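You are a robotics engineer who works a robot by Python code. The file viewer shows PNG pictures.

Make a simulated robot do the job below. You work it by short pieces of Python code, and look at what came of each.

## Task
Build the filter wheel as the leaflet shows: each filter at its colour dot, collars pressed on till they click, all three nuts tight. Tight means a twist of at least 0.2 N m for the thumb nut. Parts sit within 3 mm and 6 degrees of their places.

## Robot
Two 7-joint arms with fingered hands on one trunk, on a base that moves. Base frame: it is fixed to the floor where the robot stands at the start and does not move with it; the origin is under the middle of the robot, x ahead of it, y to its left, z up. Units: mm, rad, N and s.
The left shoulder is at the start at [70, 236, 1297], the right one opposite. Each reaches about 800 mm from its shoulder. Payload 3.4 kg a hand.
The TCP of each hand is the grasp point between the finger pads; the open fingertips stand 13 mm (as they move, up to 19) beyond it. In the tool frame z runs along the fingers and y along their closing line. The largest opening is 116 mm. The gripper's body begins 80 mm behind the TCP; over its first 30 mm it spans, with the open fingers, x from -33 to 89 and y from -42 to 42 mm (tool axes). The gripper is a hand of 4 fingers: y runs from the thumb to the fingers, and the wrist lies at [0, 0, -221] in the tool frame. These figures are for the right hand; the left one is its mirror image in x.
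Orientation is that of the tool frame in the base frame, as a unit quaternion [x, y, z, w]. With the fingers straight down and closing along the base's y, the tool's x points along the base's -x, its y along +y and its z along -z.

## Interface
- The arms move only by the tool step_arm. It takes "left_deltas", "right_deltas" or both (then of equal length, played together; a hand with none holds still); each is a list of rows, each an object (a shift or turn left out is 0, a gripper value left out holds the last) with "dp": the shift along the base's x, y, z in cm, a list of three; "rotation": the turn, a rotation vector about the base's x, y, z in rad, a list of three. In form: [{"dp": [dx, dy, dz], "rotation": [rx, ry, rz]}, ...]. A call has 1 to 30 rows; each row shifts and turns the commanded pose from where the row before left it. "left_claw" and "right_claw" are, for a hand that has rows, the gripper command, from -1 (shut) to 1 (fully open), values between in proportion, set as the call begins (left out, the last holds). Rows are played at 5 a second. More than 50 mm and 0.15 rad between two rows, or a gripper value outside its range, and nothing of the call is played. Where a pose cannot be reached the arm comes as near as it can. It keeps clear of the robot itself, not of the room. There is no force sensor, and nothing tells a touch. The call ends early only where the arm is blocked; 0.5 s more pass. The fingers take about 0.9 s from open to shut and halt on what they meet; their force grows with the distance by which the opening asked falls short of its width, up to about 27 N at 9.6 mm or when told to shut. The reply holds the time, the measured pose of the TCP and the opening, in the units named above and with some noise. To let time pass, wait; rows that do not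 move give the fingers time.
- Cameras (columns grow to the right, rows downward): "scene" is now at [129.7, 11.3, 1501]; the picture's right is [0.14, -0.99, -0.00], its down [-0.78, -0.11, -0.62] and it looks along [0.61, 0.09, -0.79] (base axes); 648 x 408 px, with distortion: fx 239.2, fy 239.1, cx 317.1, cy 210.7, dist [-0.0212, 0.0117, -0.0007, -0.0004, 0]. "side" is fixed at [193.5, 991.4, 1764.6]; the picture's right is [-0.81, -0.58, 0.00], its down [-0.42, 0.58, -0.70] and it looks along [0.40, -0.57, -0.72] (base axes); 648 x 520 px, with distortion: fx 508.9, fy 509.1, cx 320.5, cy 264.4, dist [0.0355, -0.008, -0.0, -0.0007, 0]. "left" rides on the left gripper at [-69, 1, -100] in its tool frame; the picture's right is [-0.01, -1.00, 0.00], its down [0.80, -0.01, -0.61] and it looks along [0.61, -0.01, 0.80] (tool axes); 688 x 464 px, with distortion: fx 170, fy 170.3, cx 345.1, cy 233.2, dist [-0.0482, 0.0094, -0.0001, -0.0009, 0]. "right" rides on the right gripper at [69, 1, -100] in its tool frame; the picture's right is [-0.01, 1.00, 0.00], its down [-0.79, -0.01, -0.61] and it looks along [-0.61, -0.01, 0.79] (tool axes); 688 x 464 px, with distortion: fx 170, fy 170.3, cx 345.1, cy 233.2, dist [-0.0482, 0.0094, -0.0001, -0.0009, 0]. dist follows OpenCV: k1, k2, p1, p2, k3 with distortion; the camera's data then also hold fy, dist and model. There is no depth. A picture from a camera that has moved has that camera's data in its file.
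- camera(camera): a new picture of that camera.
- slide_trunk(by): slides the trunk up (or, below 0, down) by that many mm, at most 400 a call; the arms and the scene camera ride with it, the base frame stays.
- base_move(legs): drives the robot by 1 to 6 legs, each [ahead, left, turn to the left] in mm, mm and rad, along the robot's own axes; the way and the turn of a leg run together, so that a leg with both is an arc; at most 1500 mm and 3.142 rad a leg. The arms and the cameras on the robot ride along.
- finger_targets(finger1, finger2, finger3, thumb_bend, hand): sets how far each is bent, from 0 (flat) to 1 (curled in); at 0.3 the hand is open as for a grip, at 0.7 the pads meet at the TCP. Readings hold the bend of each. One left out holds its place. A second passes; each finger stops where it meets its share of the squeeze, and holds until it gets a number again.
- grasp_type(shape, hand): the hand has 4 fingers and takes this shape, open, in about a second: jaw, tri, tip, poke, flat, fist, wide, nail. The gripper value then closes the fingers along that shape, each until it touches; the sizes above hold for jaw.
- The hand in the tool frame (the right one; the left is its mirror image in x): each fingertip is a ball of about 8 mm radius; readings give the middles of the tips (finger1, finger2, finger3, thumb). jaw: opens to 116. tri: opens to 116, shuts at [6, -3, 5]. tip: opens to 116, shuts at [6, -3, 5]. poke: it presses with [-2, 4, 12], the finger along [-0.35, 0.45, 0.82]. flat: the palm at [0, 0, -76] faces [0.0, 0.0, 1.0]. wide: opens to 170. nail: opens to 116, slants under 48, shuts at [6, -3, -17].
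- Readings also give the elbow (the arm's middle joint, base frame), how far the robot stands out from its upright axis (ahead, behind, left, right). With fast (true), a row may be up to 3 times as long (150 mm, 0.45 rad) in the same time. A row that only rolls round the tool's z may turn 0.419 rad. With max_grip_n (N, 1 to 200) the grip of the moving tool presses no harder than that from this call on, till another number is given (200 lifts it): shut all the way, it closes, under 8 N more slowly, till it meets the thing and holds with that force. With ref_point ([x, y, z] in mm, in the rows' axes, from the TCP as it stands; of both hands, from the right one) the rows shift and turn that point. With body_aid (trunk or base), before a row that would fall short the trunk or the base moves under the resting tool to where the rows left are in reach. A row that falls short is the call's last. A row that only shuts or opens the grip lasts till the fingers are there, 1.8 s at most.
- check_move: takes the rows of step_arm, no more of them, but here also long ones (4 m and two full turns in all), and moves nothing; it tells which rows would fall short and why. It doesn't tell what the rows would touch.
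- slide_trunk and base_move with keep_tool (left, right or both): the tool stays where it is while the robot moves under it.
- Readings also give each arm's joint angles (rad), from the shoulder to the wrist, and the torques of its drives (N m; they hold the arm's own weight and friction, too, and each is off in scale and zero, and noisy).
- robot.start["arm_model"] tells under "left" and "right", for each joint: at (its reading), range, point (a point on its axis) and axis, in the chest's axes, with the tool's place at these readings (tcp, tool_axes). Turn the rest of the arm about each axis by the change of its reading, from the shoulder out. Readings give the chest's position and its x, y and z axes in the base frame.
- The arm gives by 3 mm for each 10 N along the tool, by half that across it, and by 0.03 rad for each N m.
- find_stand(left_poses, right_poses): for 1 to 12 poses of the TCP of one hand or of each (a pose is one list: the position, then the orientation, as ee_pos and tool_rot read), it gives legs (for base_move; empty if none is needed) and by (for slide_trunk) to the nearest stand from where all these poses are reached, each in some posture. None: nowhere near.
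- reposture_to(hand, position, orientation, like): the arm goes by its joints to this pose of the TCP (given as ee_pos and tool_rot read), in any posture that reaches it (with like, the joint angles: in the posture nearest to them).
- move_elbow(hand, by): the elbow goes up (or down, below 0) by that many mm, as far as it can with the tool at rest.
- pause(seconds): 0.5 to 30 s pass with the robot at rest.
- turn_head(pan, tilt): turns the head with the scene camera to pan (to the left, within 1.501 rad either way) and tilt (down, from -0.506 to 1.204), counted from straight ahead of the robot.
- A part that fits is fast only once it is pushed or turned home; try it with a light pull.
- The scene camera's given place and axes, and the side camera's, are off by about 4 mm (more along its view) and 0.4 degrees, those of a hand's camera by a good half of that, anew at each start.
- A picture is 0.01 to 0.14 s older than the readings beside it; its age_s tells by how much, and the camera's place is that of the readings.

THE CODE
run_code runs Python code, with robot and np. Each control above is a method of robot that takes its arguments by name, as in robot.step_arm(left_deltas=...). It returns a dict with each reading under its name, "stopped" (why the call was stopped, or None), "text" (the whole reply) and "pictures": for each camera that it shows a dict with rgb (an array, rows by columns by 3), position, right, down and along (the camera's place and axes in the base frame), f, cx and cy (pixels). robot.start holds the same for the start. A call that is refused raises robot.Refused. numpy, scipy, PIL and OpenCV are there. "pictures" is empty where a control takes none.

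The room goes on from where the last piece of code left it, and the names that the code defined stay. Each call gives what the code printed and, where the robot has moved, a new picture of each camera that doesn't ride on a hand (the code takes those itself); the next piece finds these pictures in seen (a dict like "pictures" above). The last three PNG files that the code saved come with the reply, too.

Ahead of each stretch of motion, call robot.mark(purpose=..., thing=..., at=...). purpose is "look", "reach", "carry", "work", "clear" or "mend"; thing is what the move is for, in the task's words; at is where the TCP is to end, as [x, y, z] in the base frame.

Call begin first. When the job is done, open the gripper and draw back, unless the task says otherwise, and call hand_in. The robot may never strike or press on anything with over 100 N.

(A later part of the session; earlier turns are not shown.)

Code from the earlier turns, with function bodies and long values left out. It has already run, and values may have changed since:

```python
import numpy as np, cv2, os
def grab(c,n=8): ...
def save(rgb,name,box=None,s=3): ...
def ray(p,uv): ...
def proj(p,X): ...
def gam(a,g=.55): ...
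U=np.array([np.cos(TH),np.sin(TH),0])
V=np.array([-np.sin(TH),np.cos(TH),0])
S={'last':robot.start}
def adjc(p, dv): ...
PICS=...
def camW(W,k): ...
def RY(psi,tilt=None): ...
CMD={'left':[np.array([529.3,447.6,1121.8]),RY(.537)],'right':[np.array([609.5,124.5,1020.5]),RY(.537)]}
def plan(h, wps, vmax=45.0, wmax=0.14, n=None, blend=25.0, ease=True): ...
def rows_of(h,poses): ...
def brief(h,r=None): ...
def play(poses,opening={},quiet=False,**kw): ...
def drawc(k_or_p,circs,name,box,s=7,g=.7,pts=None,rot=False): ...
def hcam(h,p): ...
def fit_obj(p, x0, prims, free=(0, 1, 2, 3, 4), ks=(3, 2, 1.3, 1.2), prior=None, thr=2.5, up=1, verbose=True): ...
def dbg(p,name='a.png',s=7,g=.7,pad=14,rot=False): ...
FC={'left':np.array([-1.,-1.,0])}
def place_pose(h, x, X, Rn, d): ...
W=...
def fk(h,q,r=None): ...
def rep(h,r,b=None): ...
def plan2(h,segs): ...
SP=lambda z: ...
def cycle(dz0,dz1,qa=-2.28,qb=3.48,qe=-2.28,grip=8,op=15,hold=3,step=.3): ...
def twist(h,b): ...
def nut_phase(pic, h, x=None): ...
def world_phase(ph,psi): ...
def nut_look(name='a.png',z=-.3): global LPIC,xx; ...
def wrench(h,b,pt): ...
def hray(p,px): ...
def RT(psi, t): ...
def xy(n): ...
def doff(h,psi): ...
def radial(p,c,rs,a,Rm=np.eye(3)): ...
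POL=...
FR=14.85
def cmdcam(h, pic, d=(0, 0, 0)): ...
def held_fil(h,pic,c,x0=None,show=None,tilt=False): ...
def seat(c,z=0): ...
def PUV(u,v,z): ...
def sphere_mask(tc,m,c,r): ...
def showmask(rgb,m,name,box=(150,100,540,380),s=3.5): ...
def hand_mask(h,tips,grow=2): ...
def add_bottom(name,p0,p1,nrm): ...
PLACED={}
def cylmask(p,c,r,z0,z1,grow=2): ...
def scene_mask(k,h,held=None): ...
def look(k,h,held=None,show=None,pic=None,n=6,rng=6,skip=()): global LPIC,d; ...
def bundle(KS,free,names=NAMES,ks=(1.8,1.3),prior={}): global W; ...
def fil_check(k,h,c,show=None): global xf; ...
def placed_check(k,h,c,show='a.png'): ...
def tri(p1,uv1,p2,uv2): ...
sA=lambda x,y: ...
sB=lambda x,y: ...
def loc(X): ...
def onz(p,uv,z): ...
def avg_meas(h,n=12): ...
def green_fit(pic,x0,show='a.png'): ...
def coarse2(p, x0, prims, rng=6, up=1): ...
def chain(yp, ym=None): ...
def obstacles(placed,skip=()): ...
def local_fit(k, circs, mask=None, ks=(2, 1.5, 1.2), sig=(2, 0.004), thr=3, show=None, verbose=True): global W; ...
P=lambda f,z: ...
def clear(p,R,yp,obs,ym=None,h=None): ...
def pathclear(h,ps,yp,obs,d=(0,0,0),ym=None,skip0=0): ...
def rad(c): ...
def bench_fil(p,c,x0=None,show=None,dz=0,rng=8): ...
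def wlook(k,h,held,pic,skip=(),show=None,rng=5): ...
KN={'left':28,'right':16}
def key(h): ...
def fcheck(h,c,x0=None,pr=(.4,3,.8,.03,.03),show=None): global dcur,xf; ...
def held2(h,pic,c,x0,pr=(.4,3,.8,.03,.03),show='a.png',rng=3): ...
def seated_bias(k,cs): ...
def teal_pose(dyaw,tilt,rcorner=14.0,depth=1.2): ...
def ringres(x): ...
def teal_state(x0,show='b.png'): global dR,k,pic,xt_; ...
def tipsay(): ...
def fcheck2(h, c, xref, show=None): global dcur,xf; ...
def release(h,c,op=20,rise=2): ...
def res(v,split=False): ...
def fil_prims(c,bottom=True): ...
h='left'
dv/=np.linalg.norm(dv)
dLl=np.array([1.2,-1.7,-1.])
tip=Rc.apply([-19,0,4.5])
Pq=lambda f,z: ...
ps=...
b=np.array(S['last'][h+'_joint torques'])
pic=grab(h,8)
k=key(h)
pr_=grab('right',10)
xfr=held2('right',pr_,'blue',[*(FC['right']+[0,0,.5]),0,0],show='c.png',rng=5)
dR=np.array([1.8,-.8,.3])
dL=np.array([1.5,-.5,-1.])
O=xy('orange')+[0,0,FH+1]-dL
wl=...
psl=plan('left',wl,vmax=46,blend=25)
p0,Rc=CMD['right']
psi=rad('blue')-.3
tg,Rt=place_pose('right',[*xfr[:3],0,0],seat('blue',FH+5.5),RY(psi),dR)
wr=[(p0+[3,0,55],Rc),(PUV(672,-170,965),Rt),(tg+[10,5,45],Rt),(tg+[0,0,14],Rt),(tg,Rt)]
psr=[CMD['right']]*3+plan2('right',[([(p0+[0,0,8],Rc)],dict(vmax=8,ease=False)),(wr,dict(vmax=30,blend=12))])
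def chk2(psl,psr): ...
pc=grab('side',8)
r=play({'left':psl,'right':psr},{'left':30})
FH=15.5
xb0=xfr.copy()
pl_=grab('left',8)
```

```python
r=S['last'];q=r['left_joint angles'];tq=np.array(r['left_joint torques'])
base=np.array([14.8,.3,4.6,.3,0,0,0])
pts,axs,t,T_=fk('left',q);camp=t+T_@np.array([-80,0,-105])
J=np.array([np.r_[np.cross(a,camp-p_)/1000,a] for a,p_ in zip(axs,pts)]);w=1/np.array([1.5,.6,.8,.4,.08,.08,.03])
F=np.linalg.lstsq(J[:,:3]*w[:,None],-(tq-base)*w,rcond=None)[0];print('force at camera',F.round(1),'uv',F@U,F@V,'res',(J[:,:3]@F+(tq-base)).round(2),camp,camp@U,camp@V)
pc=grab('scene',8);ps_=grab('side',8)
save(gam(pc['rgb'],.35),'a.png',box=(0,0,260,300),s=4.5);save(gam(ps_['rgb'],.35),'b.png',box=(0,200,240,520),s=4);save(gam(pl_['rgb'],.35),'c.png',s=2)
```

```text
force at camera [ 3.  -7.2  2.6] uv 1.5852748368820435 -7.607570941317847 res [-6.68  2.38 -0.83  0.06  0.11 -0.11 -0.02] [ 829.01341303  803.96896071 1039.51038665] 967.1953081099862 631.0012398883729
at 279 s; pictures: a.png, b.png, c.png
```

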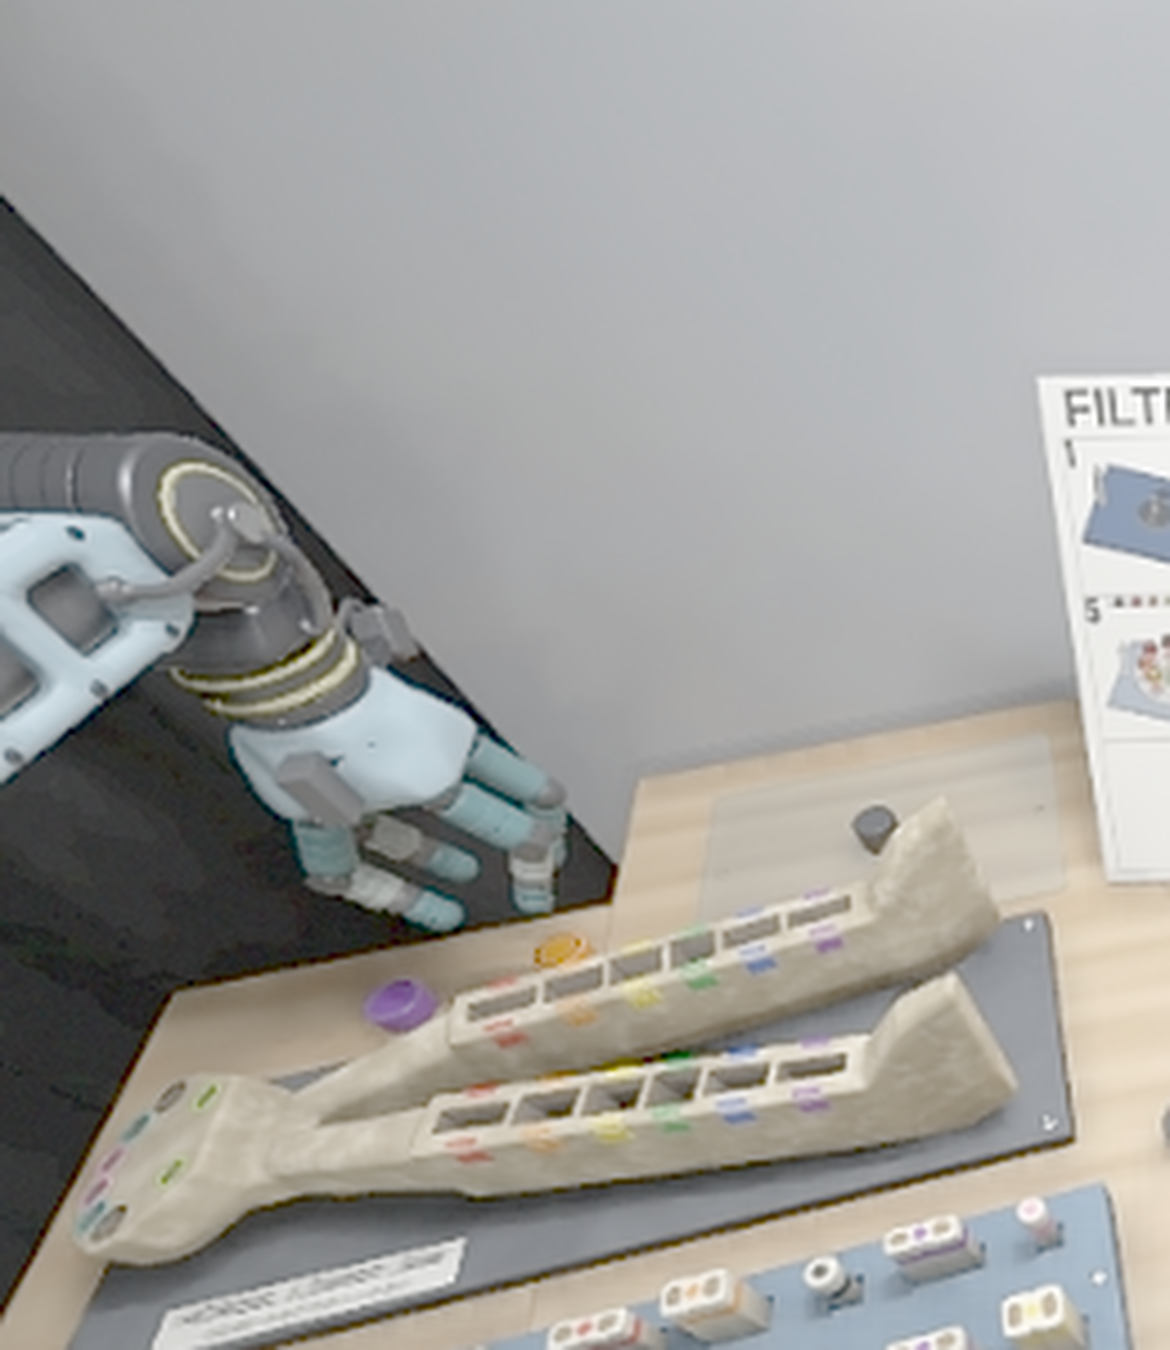

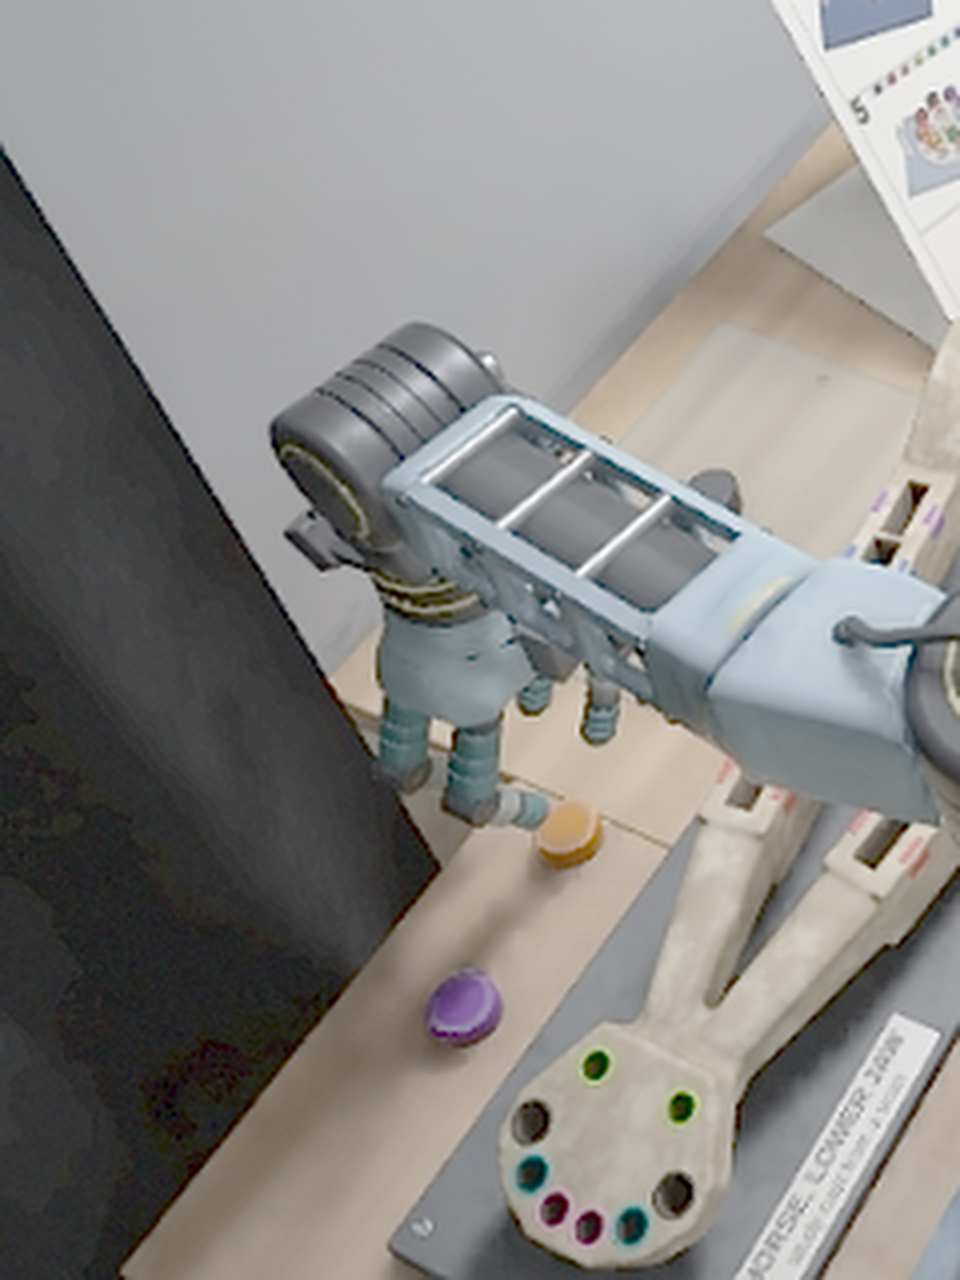

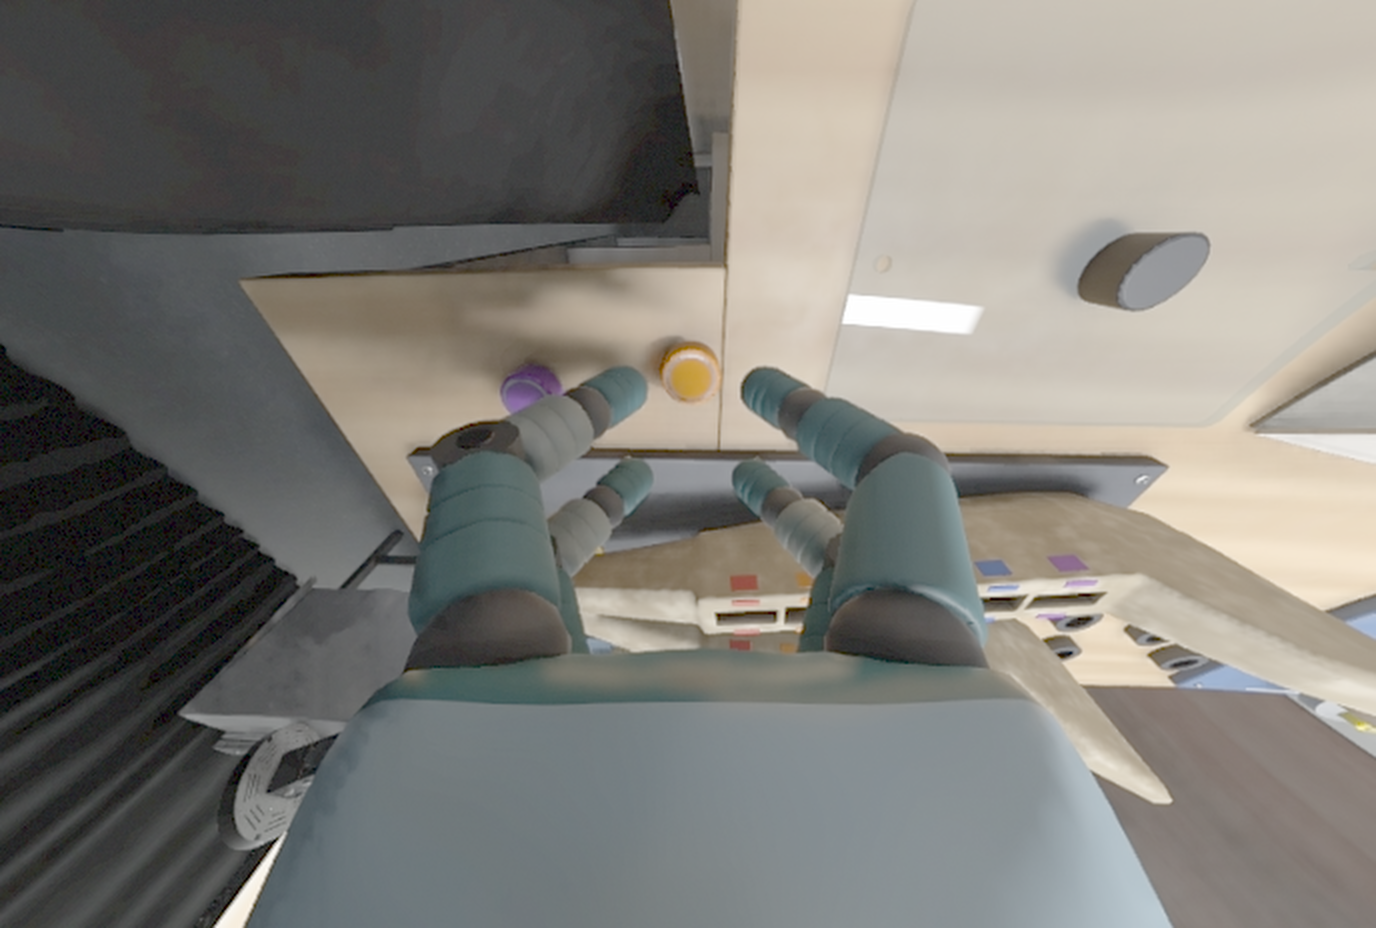

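```python
uvz=lambda X:np.array([X@U,X@V,X[2]]).round(1)
ph=hcam('left',pl_)
PC=adjc(pc,np.array([W[f'm_scene{j}'] for j in range(6)]));PS=adjc(ps_,np.array([W[f'm_side{j}'] for j in range(6)]))
def vline(p,uvs):
    D=ray(p,np.array(uvs,float));return [(p['position'][:2],d[:2]/np.linalg.norm(d[:2])) for d in D]
L1=vline(PC,[(0,196/4.5),(440/4.5,660/4.5),(612/4.5,868/4.5)]);L2=vline(PS,[(0,200+150/4),(200/4,200+480/4),(438/4,200+866/4)]);L3=vline(ph,[(670/2,0),(685/2,60)])
for a in L1:
    for b_ in L2:
        s=np.linalg.solve(np.c_[a[1],-b_[1]],b_[0]-a[0]);print(uvz(np.r_[a[0]+s[0]*a[1],0])[:2],end=' ')
    print()
print('cam',uvz(ph['position']))
for q in[(20,228),(250,232),(400,226),(520,222),(660,220),(695,190)]: print('hem',uvz(onz(ph,np.array(q)/2,30)),end=' ')
print()
for n_,q in dict(far1=(722,266),far2=(245,279),jawplate1=(412,449),jawplate2=(1160,456),seam=(722,400),benchedge=(737,10)).items(): print(n_,uvz(onz(ph,np.array(q)/2,852 if 'jaw' not in n_ else 860)))
xo=fit_obj(ph,coarse2(ph,[*(xy('orange')+[0,0,FH]),0,0],fil_prims('orange'),10),fil_prims('orange'),free=(0,1),ks=(1.5,1.2));dbg(ph,'a.png',s=12);print(uvz(xo[:3]))
print('tri orange',tri(ph,proj(ph,xo[:3]),PS,(566/4-.4,200+828/4-.4)))
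print('tri purple',tri(ph,(528/2-.25,399/2-.25),PS,(463/4-.4,200+1002/4-.4)))
print('jaw tops',uvz(tri(ph,(698/2,597/2),PC,(450/4.5,1002/4.5))[0]),uvz(tri(PS,(590/4,200+1020/4),PC,(215/4.5,1078/4.5))[0]),uvz(tri(PS,(530/4,200+1120/4),PC,(168/4.5,1097/4.5))[0]))
```

```text
[1006.8  643.7] [1007.9  644.4] [1006.9  643.7] 
[1011.   641.7] [1012.1  642.4] [1011.   641.8] 
[1004.9  644.6] [1006.   645.3] [1004.9  644.6] 
cam [ 956.6  631.1 1031.8]
hem [ 945. 2391.   30.] hem [ 955.5 1814.6   30. ] hem [ 960.6 1399.5   30. ] hem [ 960.9 1084.    30. ] hem [960.1 735.6  30. ] hem [1018.6  650.7   30. ] 
far1 [939.5 622.  852. ]
far2 [937.2 862.3 852. ]
jawplate1 [840.2 815.2 860. ]
jawplate2 [844.3 345.1 860. ]
seam [871.9 618.6 852. ]
benchedge [1016.9  620.5  852. ]
fit [753.142 795.218 867.616   0.      0.   ] sd [0.063 0.086] n [43, 34, 21] med px 0.333
[891.  636.9 867.6]
tri orange (array([752.93751851, 795.86826785, 866.72586003]), np.float64(1.397588208285686))
tri purple (array([723.91910751, 879.68904473, 865.62724898]), np.float64(1.1391645701755342))
jaw tops [799.8 631.8 932.7] [781.4 729.5 937.5] [789.3 767.  918.8]
at 279 s; pictures: a.png
```

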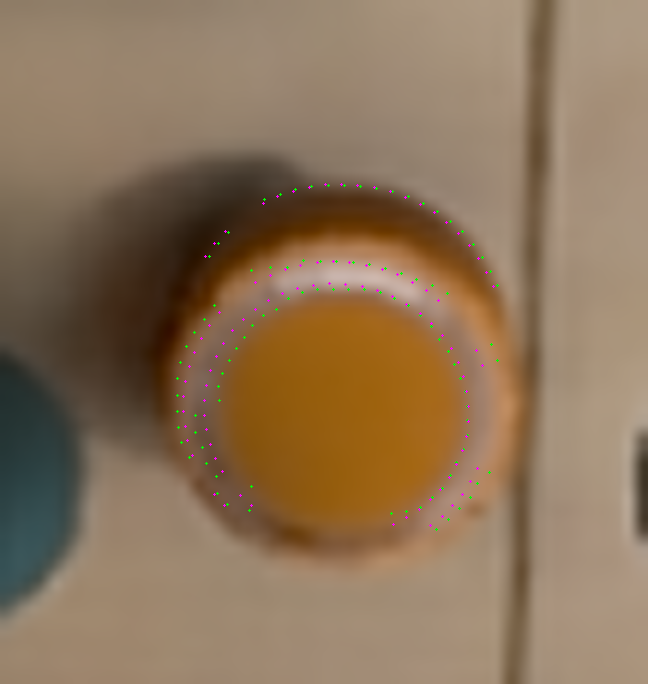

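```python
p0,Rc=CMD['right'];c_=np.array([-.08,.6,0])
pl0,Rl=CMD['left'];O=np.array([754.0,796.4,pl0[2]-30])
psl=plan('left',[(pl0+[0,-2,0],RY(.05)),(O,RY(-.32))],vmax=10,blend=3)
robot.mark(purpose='reach',thing='orange filter',at=[754,796.4,869])
r=play({'left':psl,'right':[(p0+c_+[0,0,-1.2],Rc),(p0+c_+[0,0,-2.6],Rc),(p0+c_+[0,0,-3.4],Rc)]})
o=fcheck2('right','blue',xb0)
pl_=grab('left',8);p=cmdcam('left',pl_);POL['orange']=(-.7,.2,1)
xo=fit_obj(p,coarse2(p,[*(xy('orange')+[0,0,FH+1]),0,0],fil_prims('orange'),8),fil_prims('orange'),free=(0,1),ks=(1.5,1.2));dbg(p,'a.png',s=12);print(xo[:3]-CMD['left'][0])
fit_obj(p,xo,fil_prims('orange'),free=(0,1,2),ks=(1.5,1.2))
save(gam(pl_['rgb'],.6),'b.png',s=2)
```

```text
left t 281.7 pos [752.4 794.6 898.1] err [-1.6 -1.8 -1.1] rerr [-0.001  0.006  0.005] yaw -0.315 open 30.2 
  q [1.208, 1.25, -1.326, 0.946, -1.604, 1.424, -1.955] tq [9.41, 4.34, 4.24, 0.18, 0.04, -0.03, 0.04] 
  elbow [453.8, 746.3, 1167.7] tips [[-19.1, 22.0, 3.7], [19.4, 23.2, 5.0], [18.5, -23.2, 4.9], [-19.1, -22.7, 5.7]] [0.6, 0.6, 0.6, 0.6]
right t 281.7 pos [640.5  10.6 908.2] err [-0.8  0.3  0.7] rerr [-0.004 -0.005 -0.002] yaw -1.304 open 5.6 
  q [1.182, 0.607, -1.222, 1.436, 1.236, -1.635, 0.246] tq [11.39, 1.05, 6.07, 1.38, 0.09, 0.09, -0.19] 
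  elbow [359.4, -115.6, 1116.9] tips [[19.0, 10.1, 3.2], [-19.6, 7.6, 2.2], [-19.5, -7.0, 3.9], [19.2, -8.7, 3.2]] [0.69, 0.71, 0.71, 0.68]
shift in grip [-0.11 -0.05]
r27 n [ 0.2941  0.6994 -0.7285  0.0007 -0.0022  0.003 ] sd [0.0746 0.0892 0.0555 0.0008 0.0005 0.0004] pts 317 rms 0.203
 tool in plate [ 19.96 -53.13  44.95] true-cmd [ 1.7  -1.19  0.17] rot [-0.0007 -0.0023 -0.0034]
r27 n [ 0.1766  0.7503 -0.7673  0.0004 -0.0037  0.0067] sd [0.1366 0.1724 0.1117 0.0016 0.0009 0.0009] pts 224 rms 0.115
 tool in plate [ 19.67 -53.2   45.04] true-cmd [ 1.43 -1.31  0.25] rot [-0.0008 -0.0034 -0.0073]
==> blue bottom [-0.41 -0.03  1.65] top [-0.46 -0.02 17.15]
fit [752.926 797.024 868.616   0.      0.   ] sd [0.047 0.055] n [63, 71, 27] med px 0.368
[ -1.07405061   0.62407292 -30.6       ]
fit [753.684 796.842 870.78    0.      0.   ] sd [0.145 0.06  0.348] n [57, 72, 27] med px 0.278
at 282 s; pictures: scene, side, a.png, b.png
```

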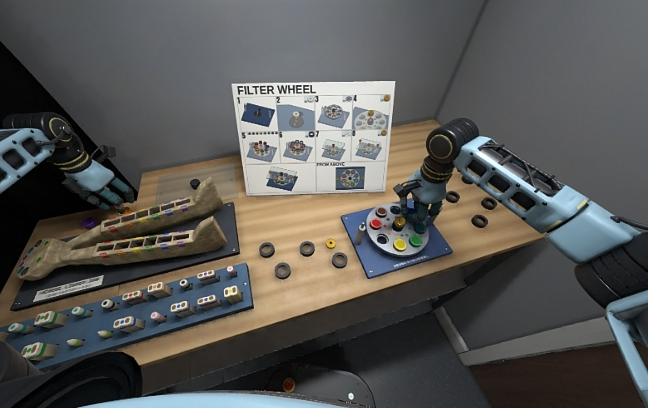

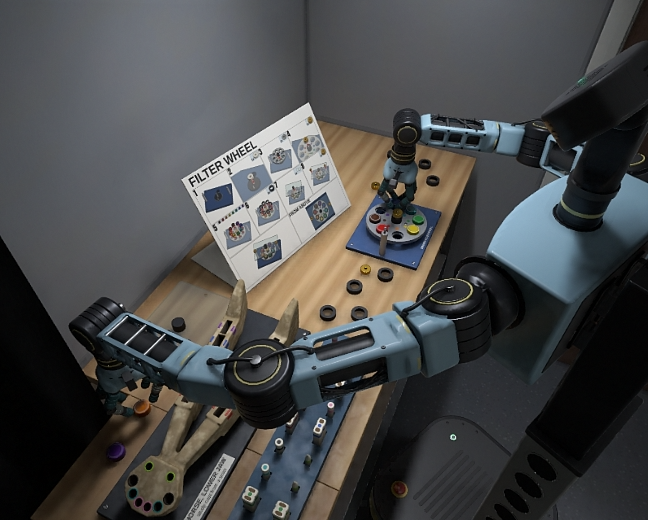

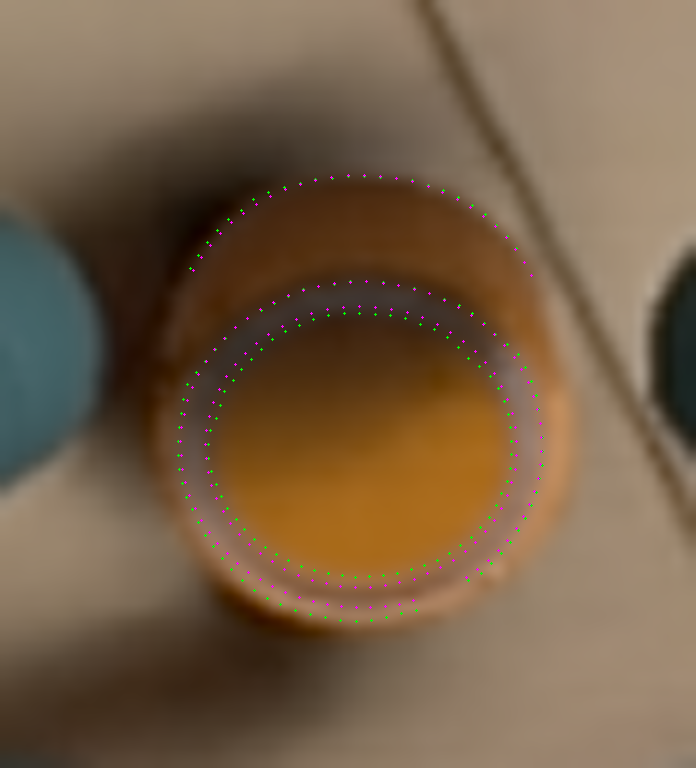

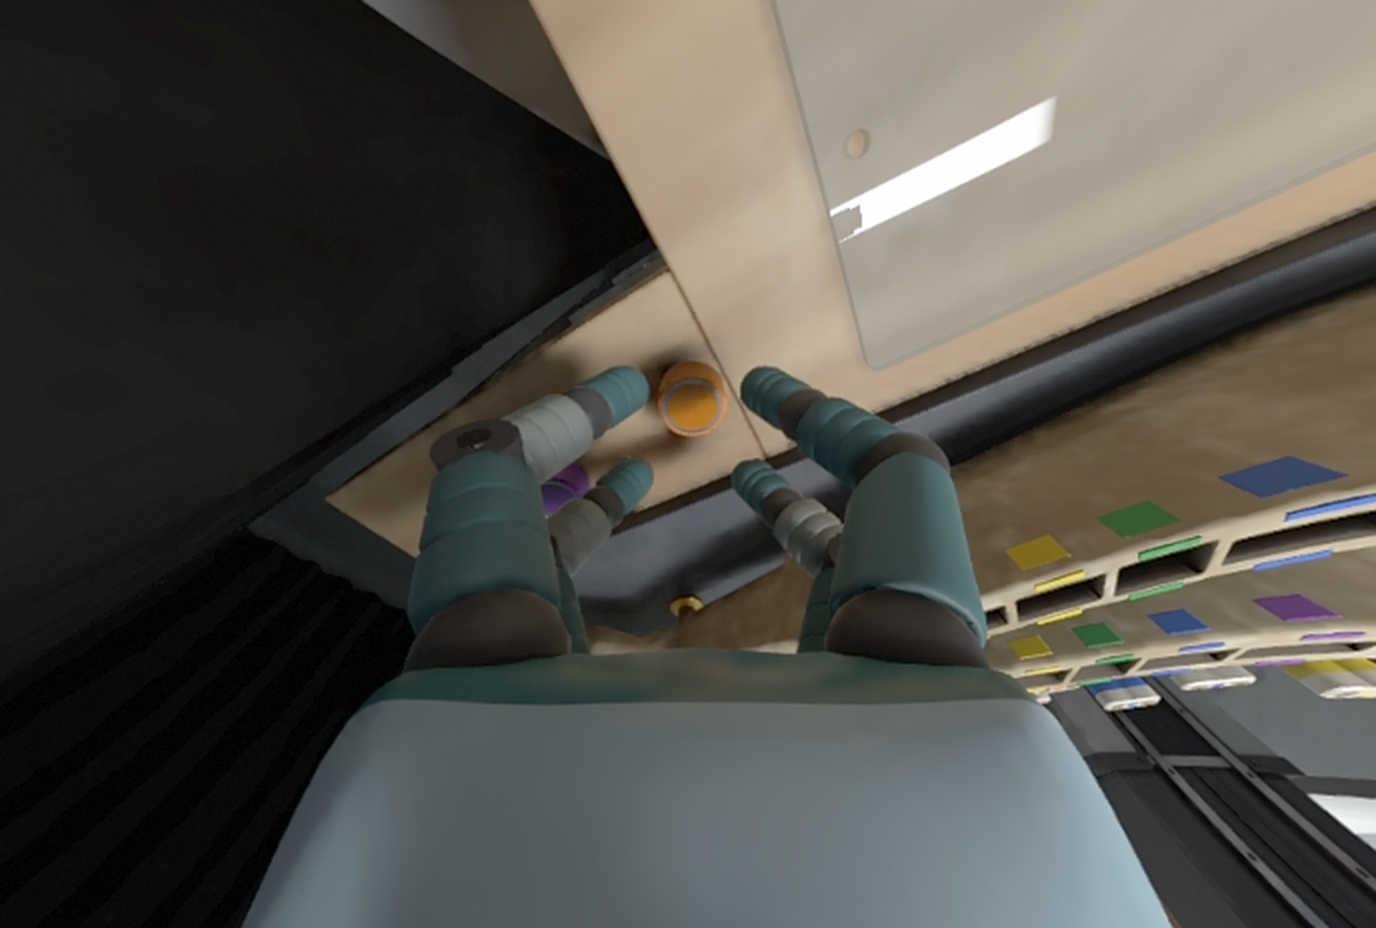

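```python
h='right';p0,Rc=CMD[h];b=np.array(S['last'][h+'_joint torques']);c_=np.array([.35,-.1,0])
psl=plan('left',[(np.array([753.3,797.,869.3]),None)],vmax=10)
robot.mark(purpose='carry',thing='blue filter',at=(p0+[0,0,-5]).tolist())
r=play({h:[(p0+c_+[0,0,-.9],Rc),(p0+c_+[0,0,-2.2],Rc),(p0+c_+[0,0,-3.6],Rc),(p0+c_+[0,0,-4.9],Rc)],'left':psl},quiet=True);rep(h,r,b);brief('left')
o=fcheck2('right','blue',xb0,'a.png')
```

```text
t 283.1 open 5.6 tips [[19.0, 10.1, 3.2], [-19.6, 7.6, 2.2], [-19.5, -7.0, 3.9], [19.2, -8.7, 3.2]] [0.69, 0.71, 0.71, 0.68] [-0.2  0.1  0.4]
left t 283.1 pos [752.7 794.6 867.6] err [-0.6 -2.4 -1.7] rerr [-0.001  0.006  0.005] yaw -0.315 open 30.2 
  q [1.147, 1.218, -1.335, 0.897, -1.581, 1.356, -1.976] tq [9.61, 4.33, 4.0, -0.12, 0.01, -0.13, 0.03] 
  elbow [457.7, 741.8, 1157.4] tips [[-19.1, 22.0, 3.7], [19.4, 23.2, 5.0], [18.5, -23.2, 4.9], [-19.1, -22.7, 5.7]] [0.6, 0.6, 0.6, 0.6]
shift in grip [-0.11 -0.04]
r28 n [ 0.8595  0.9382 -0.7098  0.0013 -0.0044  0.0024] sd [0.0735 0.0884 0.0534 0.0008 0.0005 0.0004] pts 314 rms 0.221
 tool in plate [ 20.53 -53.03  41.06] true-cmd [ 1.88 -0.88  1.17] rot [-0.0018 -0.0018 -0.005 ]
r28 n [ 0.6629  0.8646 -0.8527 -0.0006 -0.0055  0.0065] sd [0.1269 0.1657 0.1027 0.0016 0.0008 0.0008] pts 227 rms 0.117
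 tool in plate [ 20.22 -53.09  41.25] true-cmd [ 1.59 -1.    1.37] rot [-0.0032 -0.0039 -0.009 ]
==> blue bottom [ 0.13  0.14 -2.13] top [ 0.07  0.19 13.37]
at 283 s; pictures: scene, side, a.png
```

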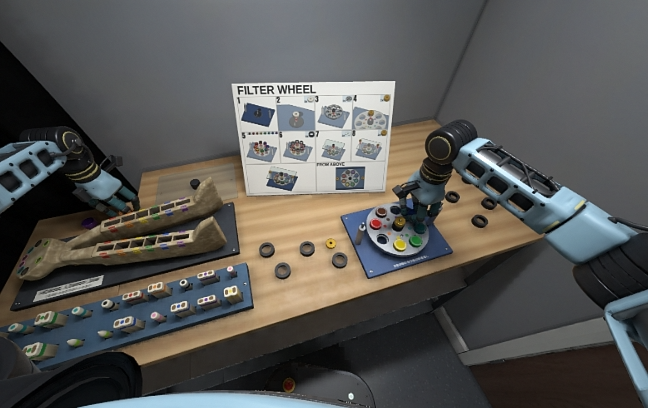

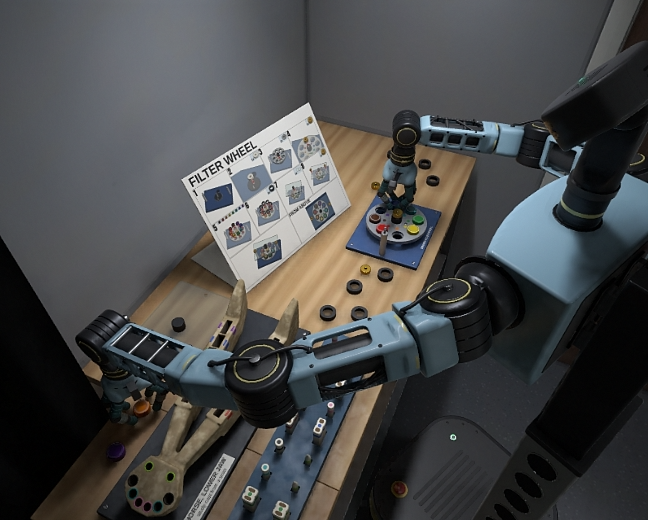

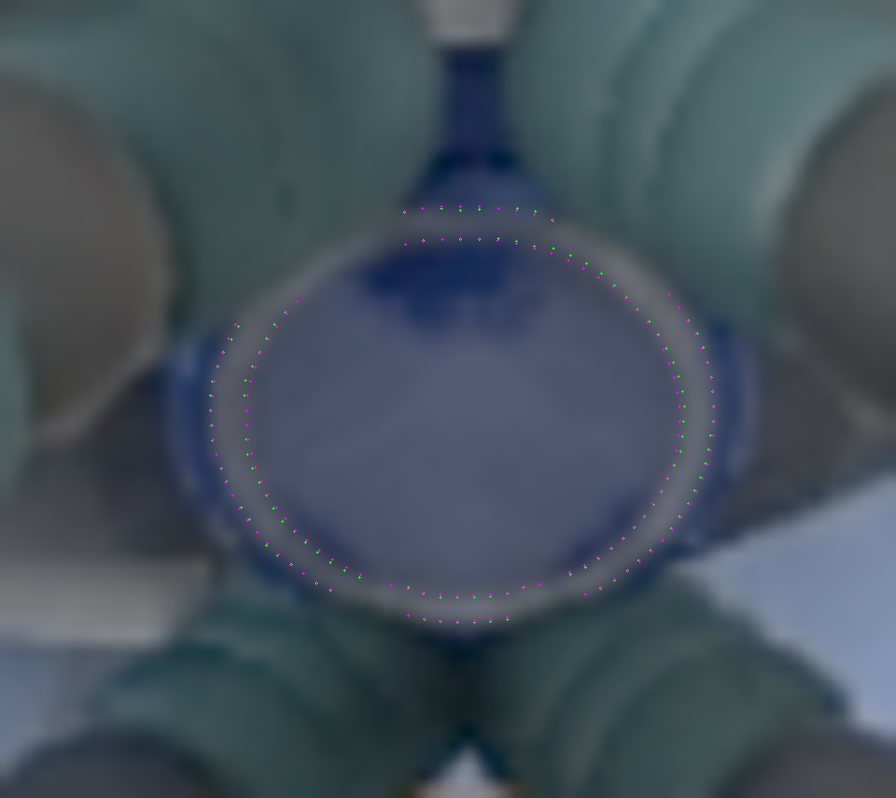

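```python
def release(h,c,op=20,rise=2,close=None):
    p0,Rc=CMD[h];robot.mark(purpose='clear',thing=c+' filter',at=(p0+[0,0,25]).tolist())
    ps={h:[(p0+[0,0,.3],Rc),(p0+[0,0,.8],Rc),(p0+[0,0,rise],Rc)]};ops={h:op}
    if close: ps[close]=[CMD[close]]*6;ops[close]=0
    r=play(ps,ops,True,**({'max_grip_n':5} if close else {}));rep(h,r)
    if close: rep(close,r)
    PLACED[c]='filter';k=key(h);pic=grab(h,8);wlook(k,h,None,pic);p=camW(W,k)
    P_=fil_prims(c,False);x=fit_obj(p,coarse2(p,[*seat(c,10),0,0],P_,5),P_,ks=(1.5,1.2),prior=(1,1,2,.1,.1),thr=1.5)
    dv=x[:3]-p['position'];c2=(seat(c)-p['position'])[:2];s=(c2@dv[:2])/(dv[:2]@dv[:2])
    print('==>',c,'top',(x[:3]-seat(c)).round(2),'tilt',x[3:].round(3),'on axis',(p['position']+s*dv-seat(c)).round(2))
    drawc(k,[(seat(c,10),12.9)],'a.png',(300,175,390,255),s=11,g=.5)
release('right','blue',close='left')
pl_=grab('left',10);xfl=held2('left',pl_,'orange',[-.7,-1,0,0,0],show='c.png',rng=4)
```

```text
t 285.2 open 19.3 tips [[18.8, 17.7, 4.4], [-18.6, 17.8, 4.8], [-18.2, -18.3, 5.3], [18.5, -18.4, 6.0]] [0.63, 0.63, 0.63, 0.63] 
t 285.2 open 2.3 tips [[-19.0, 7.7, 3.7], [19.2, 7.1, 2.5], [18.8, -6.2, 4.1], [-18.7, -6.7, 3.2]] [0.7, 0.71, 0.71, 0.72] 
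r29 n [ 0.6795  0.783  -1.1427  0.0025 -0.003   0.0005] sd [0.0749 0.0815 0.0473 0.0007 0.0006 0.0004] pts 343 rms 0.225
 tool in plate [ 20.8  -53.29  42.55] true-cmd [ 2.2  -1.08  0.67] rot [-0.0013 -0.001  -0.004 ]
r29 n [ 0.397   0.7591 -1.2103  0.0012 -0.0045  0.0062] sd [0.1335 0.1811 0.1141 0.0017 0.0009 0.0009] pts 227 rms 0.113
 tool in plate [ 20.36 -53.38  42.68] true-cmd [ 1.79 -1.25  0.8 ] rot [-0.0019 -0.0035 -0.0094]
fit [642.795  10.392 900.583   0.005   0.002] sd [0.049 0.159 0.256 0.006 0.006] n [75, 87] med px 0.065
==> blue top [-0.01  0.42 10.23] tilt [0.005 0.002] on axis [0.09 0.02 9.62]
fit [-2.06  -1.081 -0.023 -0.004 -0.008] sd [0.155 0.044 0.216 0.009 0.011] n [56, 50] med px 0.211
at 285 s; pictures: scene, side, a.png, c.png
```

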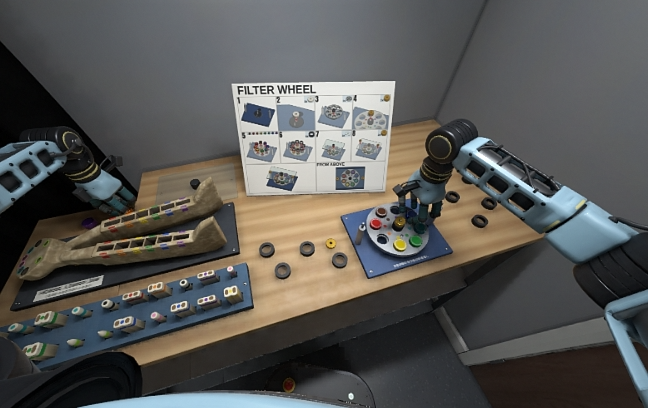

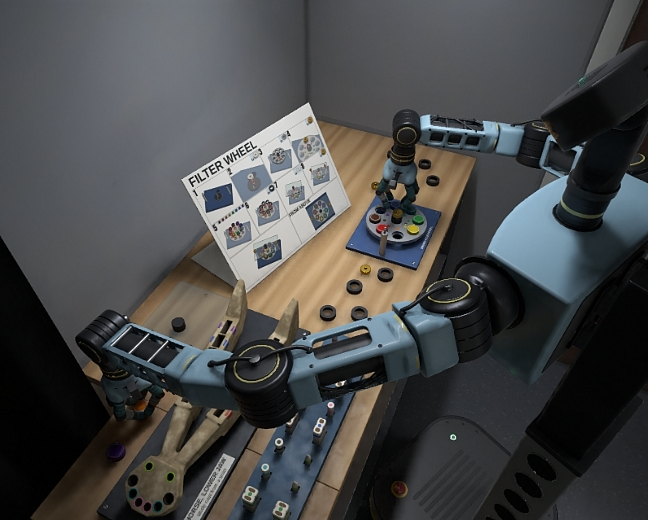

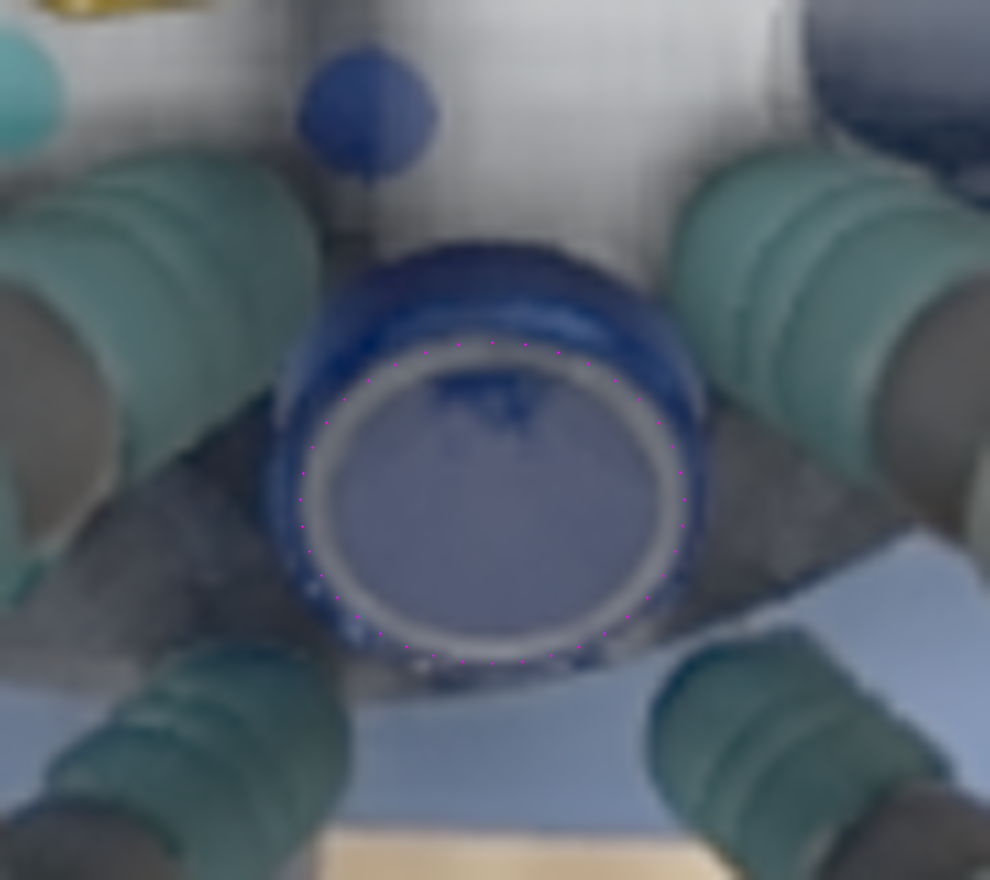

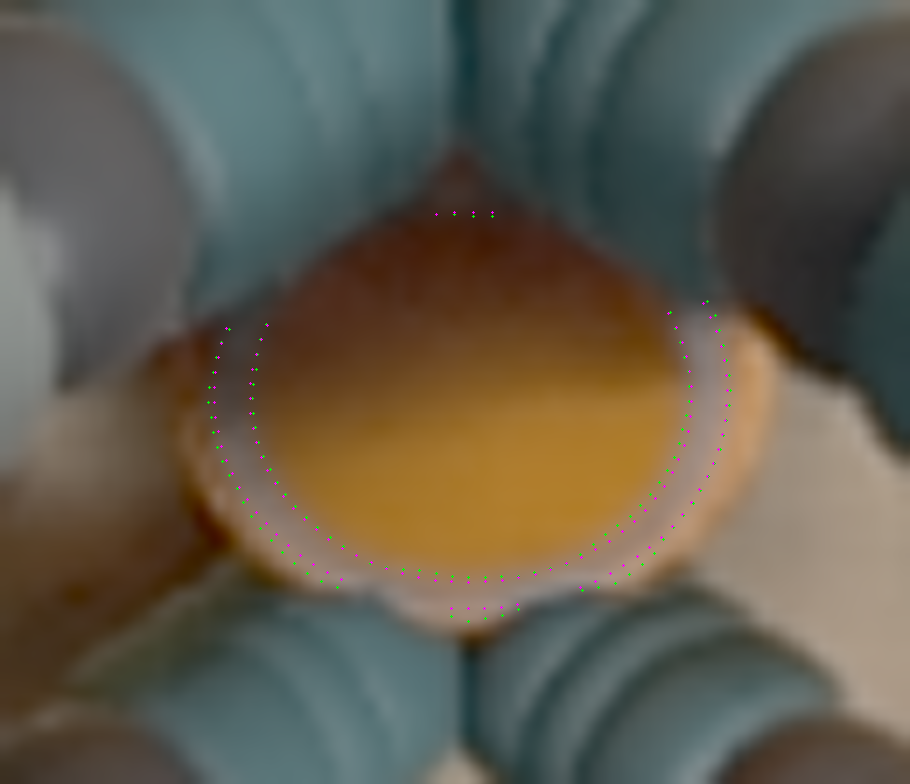

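```python
dR=np.array([1.8,-1.,.6]);dL=np.array([2.2,-1.5,-.8])
p0,Rc=CMD['left'];psi=rad('orange')-np.pi-.03
tg,Rt=place_pose('left',[*xfl[:3],0,0],seat('orange',FH+5.5),RY(psi),dL)
wl=[(p0+[-2,-2,70],Rc),(PUV(830,590,1030),RY(-.4)),(PUV(660,340,1050),RY(-.7)),(PUV(570,90,1000),Rt),(tg+[-10,-6,50],Rt),(tg+[0,0,14],Rt),(tg,Rt)]
psl=plan2('left',[([(p0+[0,0,8],Rc)],dict(vmax=8,ease=False)),(wl,dict(vmax=42,blend=18))]);pcs=pathclear('left',psl,9,obstacles(PLACED),dL);print(pcs[-9:],len(psl))
p0,Rc=CMD['right'];C4=xy('cR4')+[0,0,14.5]-dR
wr=[(p0+[2,0,25],Rc),(PUV(650,-135,990),Rc),(PUV(610,-260,990),RY(-1.1)),(C4+[0,0,90],RY(-1.0)),(C4+[0,0,45],RY(-1.0))]
psr=plan('right',wr,vmax=36,blend=12);pcr=pathclear('right',psr,27,obstacles(PLACED),dR);print(pcr)
print([np.array([p_@U,p_@V,p_[2]]).round() for p_,_ in psl])
chk2(psl,psr)
```

```text
[(142.0, 'studL'), (105.7, 'studL'), (73.8, 'studL'), (46.2, 'studL'), (25.5, 'studL'), (22.5, 'studL'), (17.3, 'studL'), (9.3, 'studL'), (5.5, 'postL')] 25
[(1.0, 'teal'), (9.4, 'postR'), (8.3, 'studR'), (20.3, 'studR'), (23.4, 'studR'), (37.1, 'studR'), (55.4, 'studR'), (75.1, 'studR'), (92.1, 'studR'), (93.9, 'postR'), (91.9, 'postR')]
[array([892., 639., 877.]), array([891., 638., 896.]), array([888., 636., 935.]), array([870., 622., 968.]), array([850., 606., 999.]), array([ 829.,  587., 1027.]), array([ 807.,  556., 1033.]), array([ 784.,  522., 1035.]), array([ 761.,  489., 1038.]), array([ 738.,  455., 1041.]), array([ 716.,  422., 1043.]), array([ 693.,  388., 1046.]), array([ 670.,  355., 1049.]), array([ 652.,  319., 1046.]), array([ 639.,  281., 1038.]), array([ 625.,  244., 1031.]), array([ 612.,  206., 1023.]), array([ 598.,  169., 1016.]), array([ 585.,  131., 1008.]), array([ 573.,   93., 1000.]), array([573.,  56., 987.]),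 array([576.,  18., 973.]), array([582.,  -7., 951.]), array([589.,  -6., 924.]), array([590.,  -6., 912.])]
every row is in reach
left fingertips at the last pose, as now bent (base frame): [[596.0, 92.0, 908.0], [576.0, 125.0, 908.0], [565.0, 118.0, 907.0], [584.0, 85.0, 908.0]]
right fingertips at the last pose, as now bent (base frame): [[632.0, -168.0, 906.0], [652.0, -200.0, 906.0], [622.0, -219.0, 906.0], [601.0, -188.0, 906.0]]
at 285 s; pictures: scene, side
```

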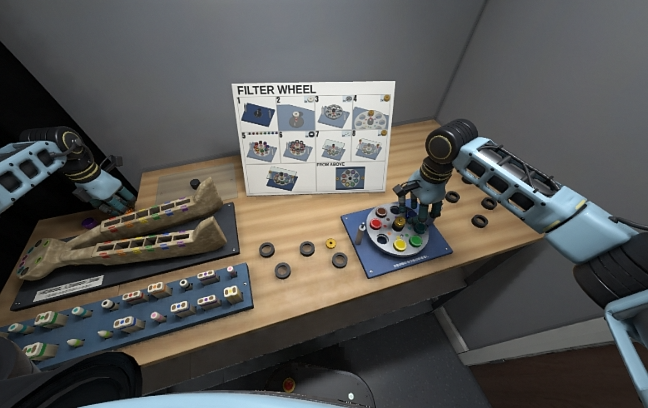

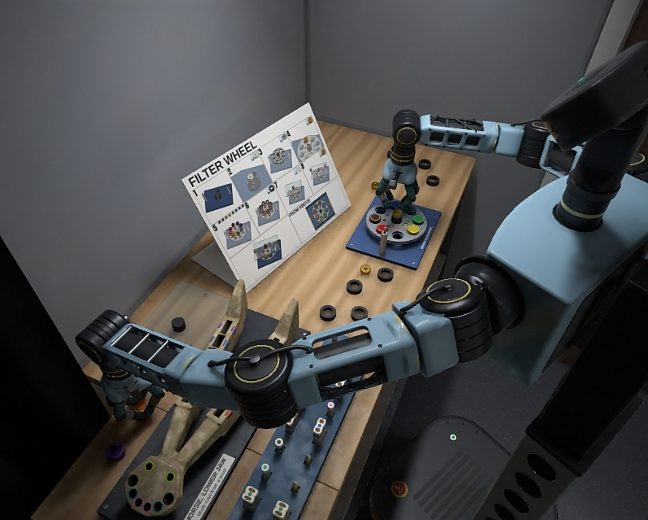

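```python
robot.mark(purpose='carry',thing='orange filter',at=tg.tolist())
r=play({'left':psl,'right':psr})
pic=grab('left',12)
for pol in((-.7,.2,1),(0,.5,1),(0,0,1)):
    POL['orange']=pol;x=held2('left',pic,'orange',[*xfl[:3],0,0],show='a.png',rng=2)
pr_=grab('right',10);save(gam(pr_['rgb'],.6),'b.png',s=2)
```

```text
left t 291.6 pos [579.  105.7 909.7] err [-1.1 -1.3 -2.4] rerr [-0.001 -0.002  0.003] yaw -1.036 open 2.3 
  q [1.408, -0.101, -1.581, 1.166, -1.724, 1.51, -1.091] tq [13.33, -0.87, 4.82, 0.88, -0.01, -0.08, 0.02] 
  elbow [532.8, 409.4, 1156.0] tips [[-19.0, 7.7, 3.7], [19.2, 7.1, 2.5], [19.2, -5.8, 3.1], [-18.7, -6.7, 3.2]] [0.7, 0.71, 0.71, 0.72]
right t 291.6 pos [ 627.2 -193.2  910.5] err [-0.2  0.5 -0.5] rerr [ 0.006 -0.001 -0.003] yaw -1.003 open 19.3 
  q [1.244, 0.819, -1.208, 1.075, 1.321, -1.566, -0.6] tq [11.83, 1.54, 5.51, 0.74, 0.08, 0.01, -0.13] 
  elbow [319.0, -151.8, 1140.9] tips [[18.8, 17.7, 4.4], [-18.6, 17.8, 4.8], [-18.2, -18.3, 5.3], [19.0, -18.0, 5.2]] [0.63, 0.63, 0.63, 0.63]
fit [-2.74  -1.124  0.04  -0.029 -0.002] sd [0.158 0.046 0.195 0.013 0.008] n [53, 41] med px 0.104
fit [-3.714 -1.661 -1.511 -0.1   -0.002] sd [0.286 0.069 0.383 0.016 0.009] n [48, 41] med px 0.212
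fit [-2.961 -1.486 -0.545 -0.079 -0.005] sd [0.161 0.062 0.235 0.014 0.011] n [56, 45] med px 0.198
at 292 s; pictures: scene, side, a.png, b.png
```

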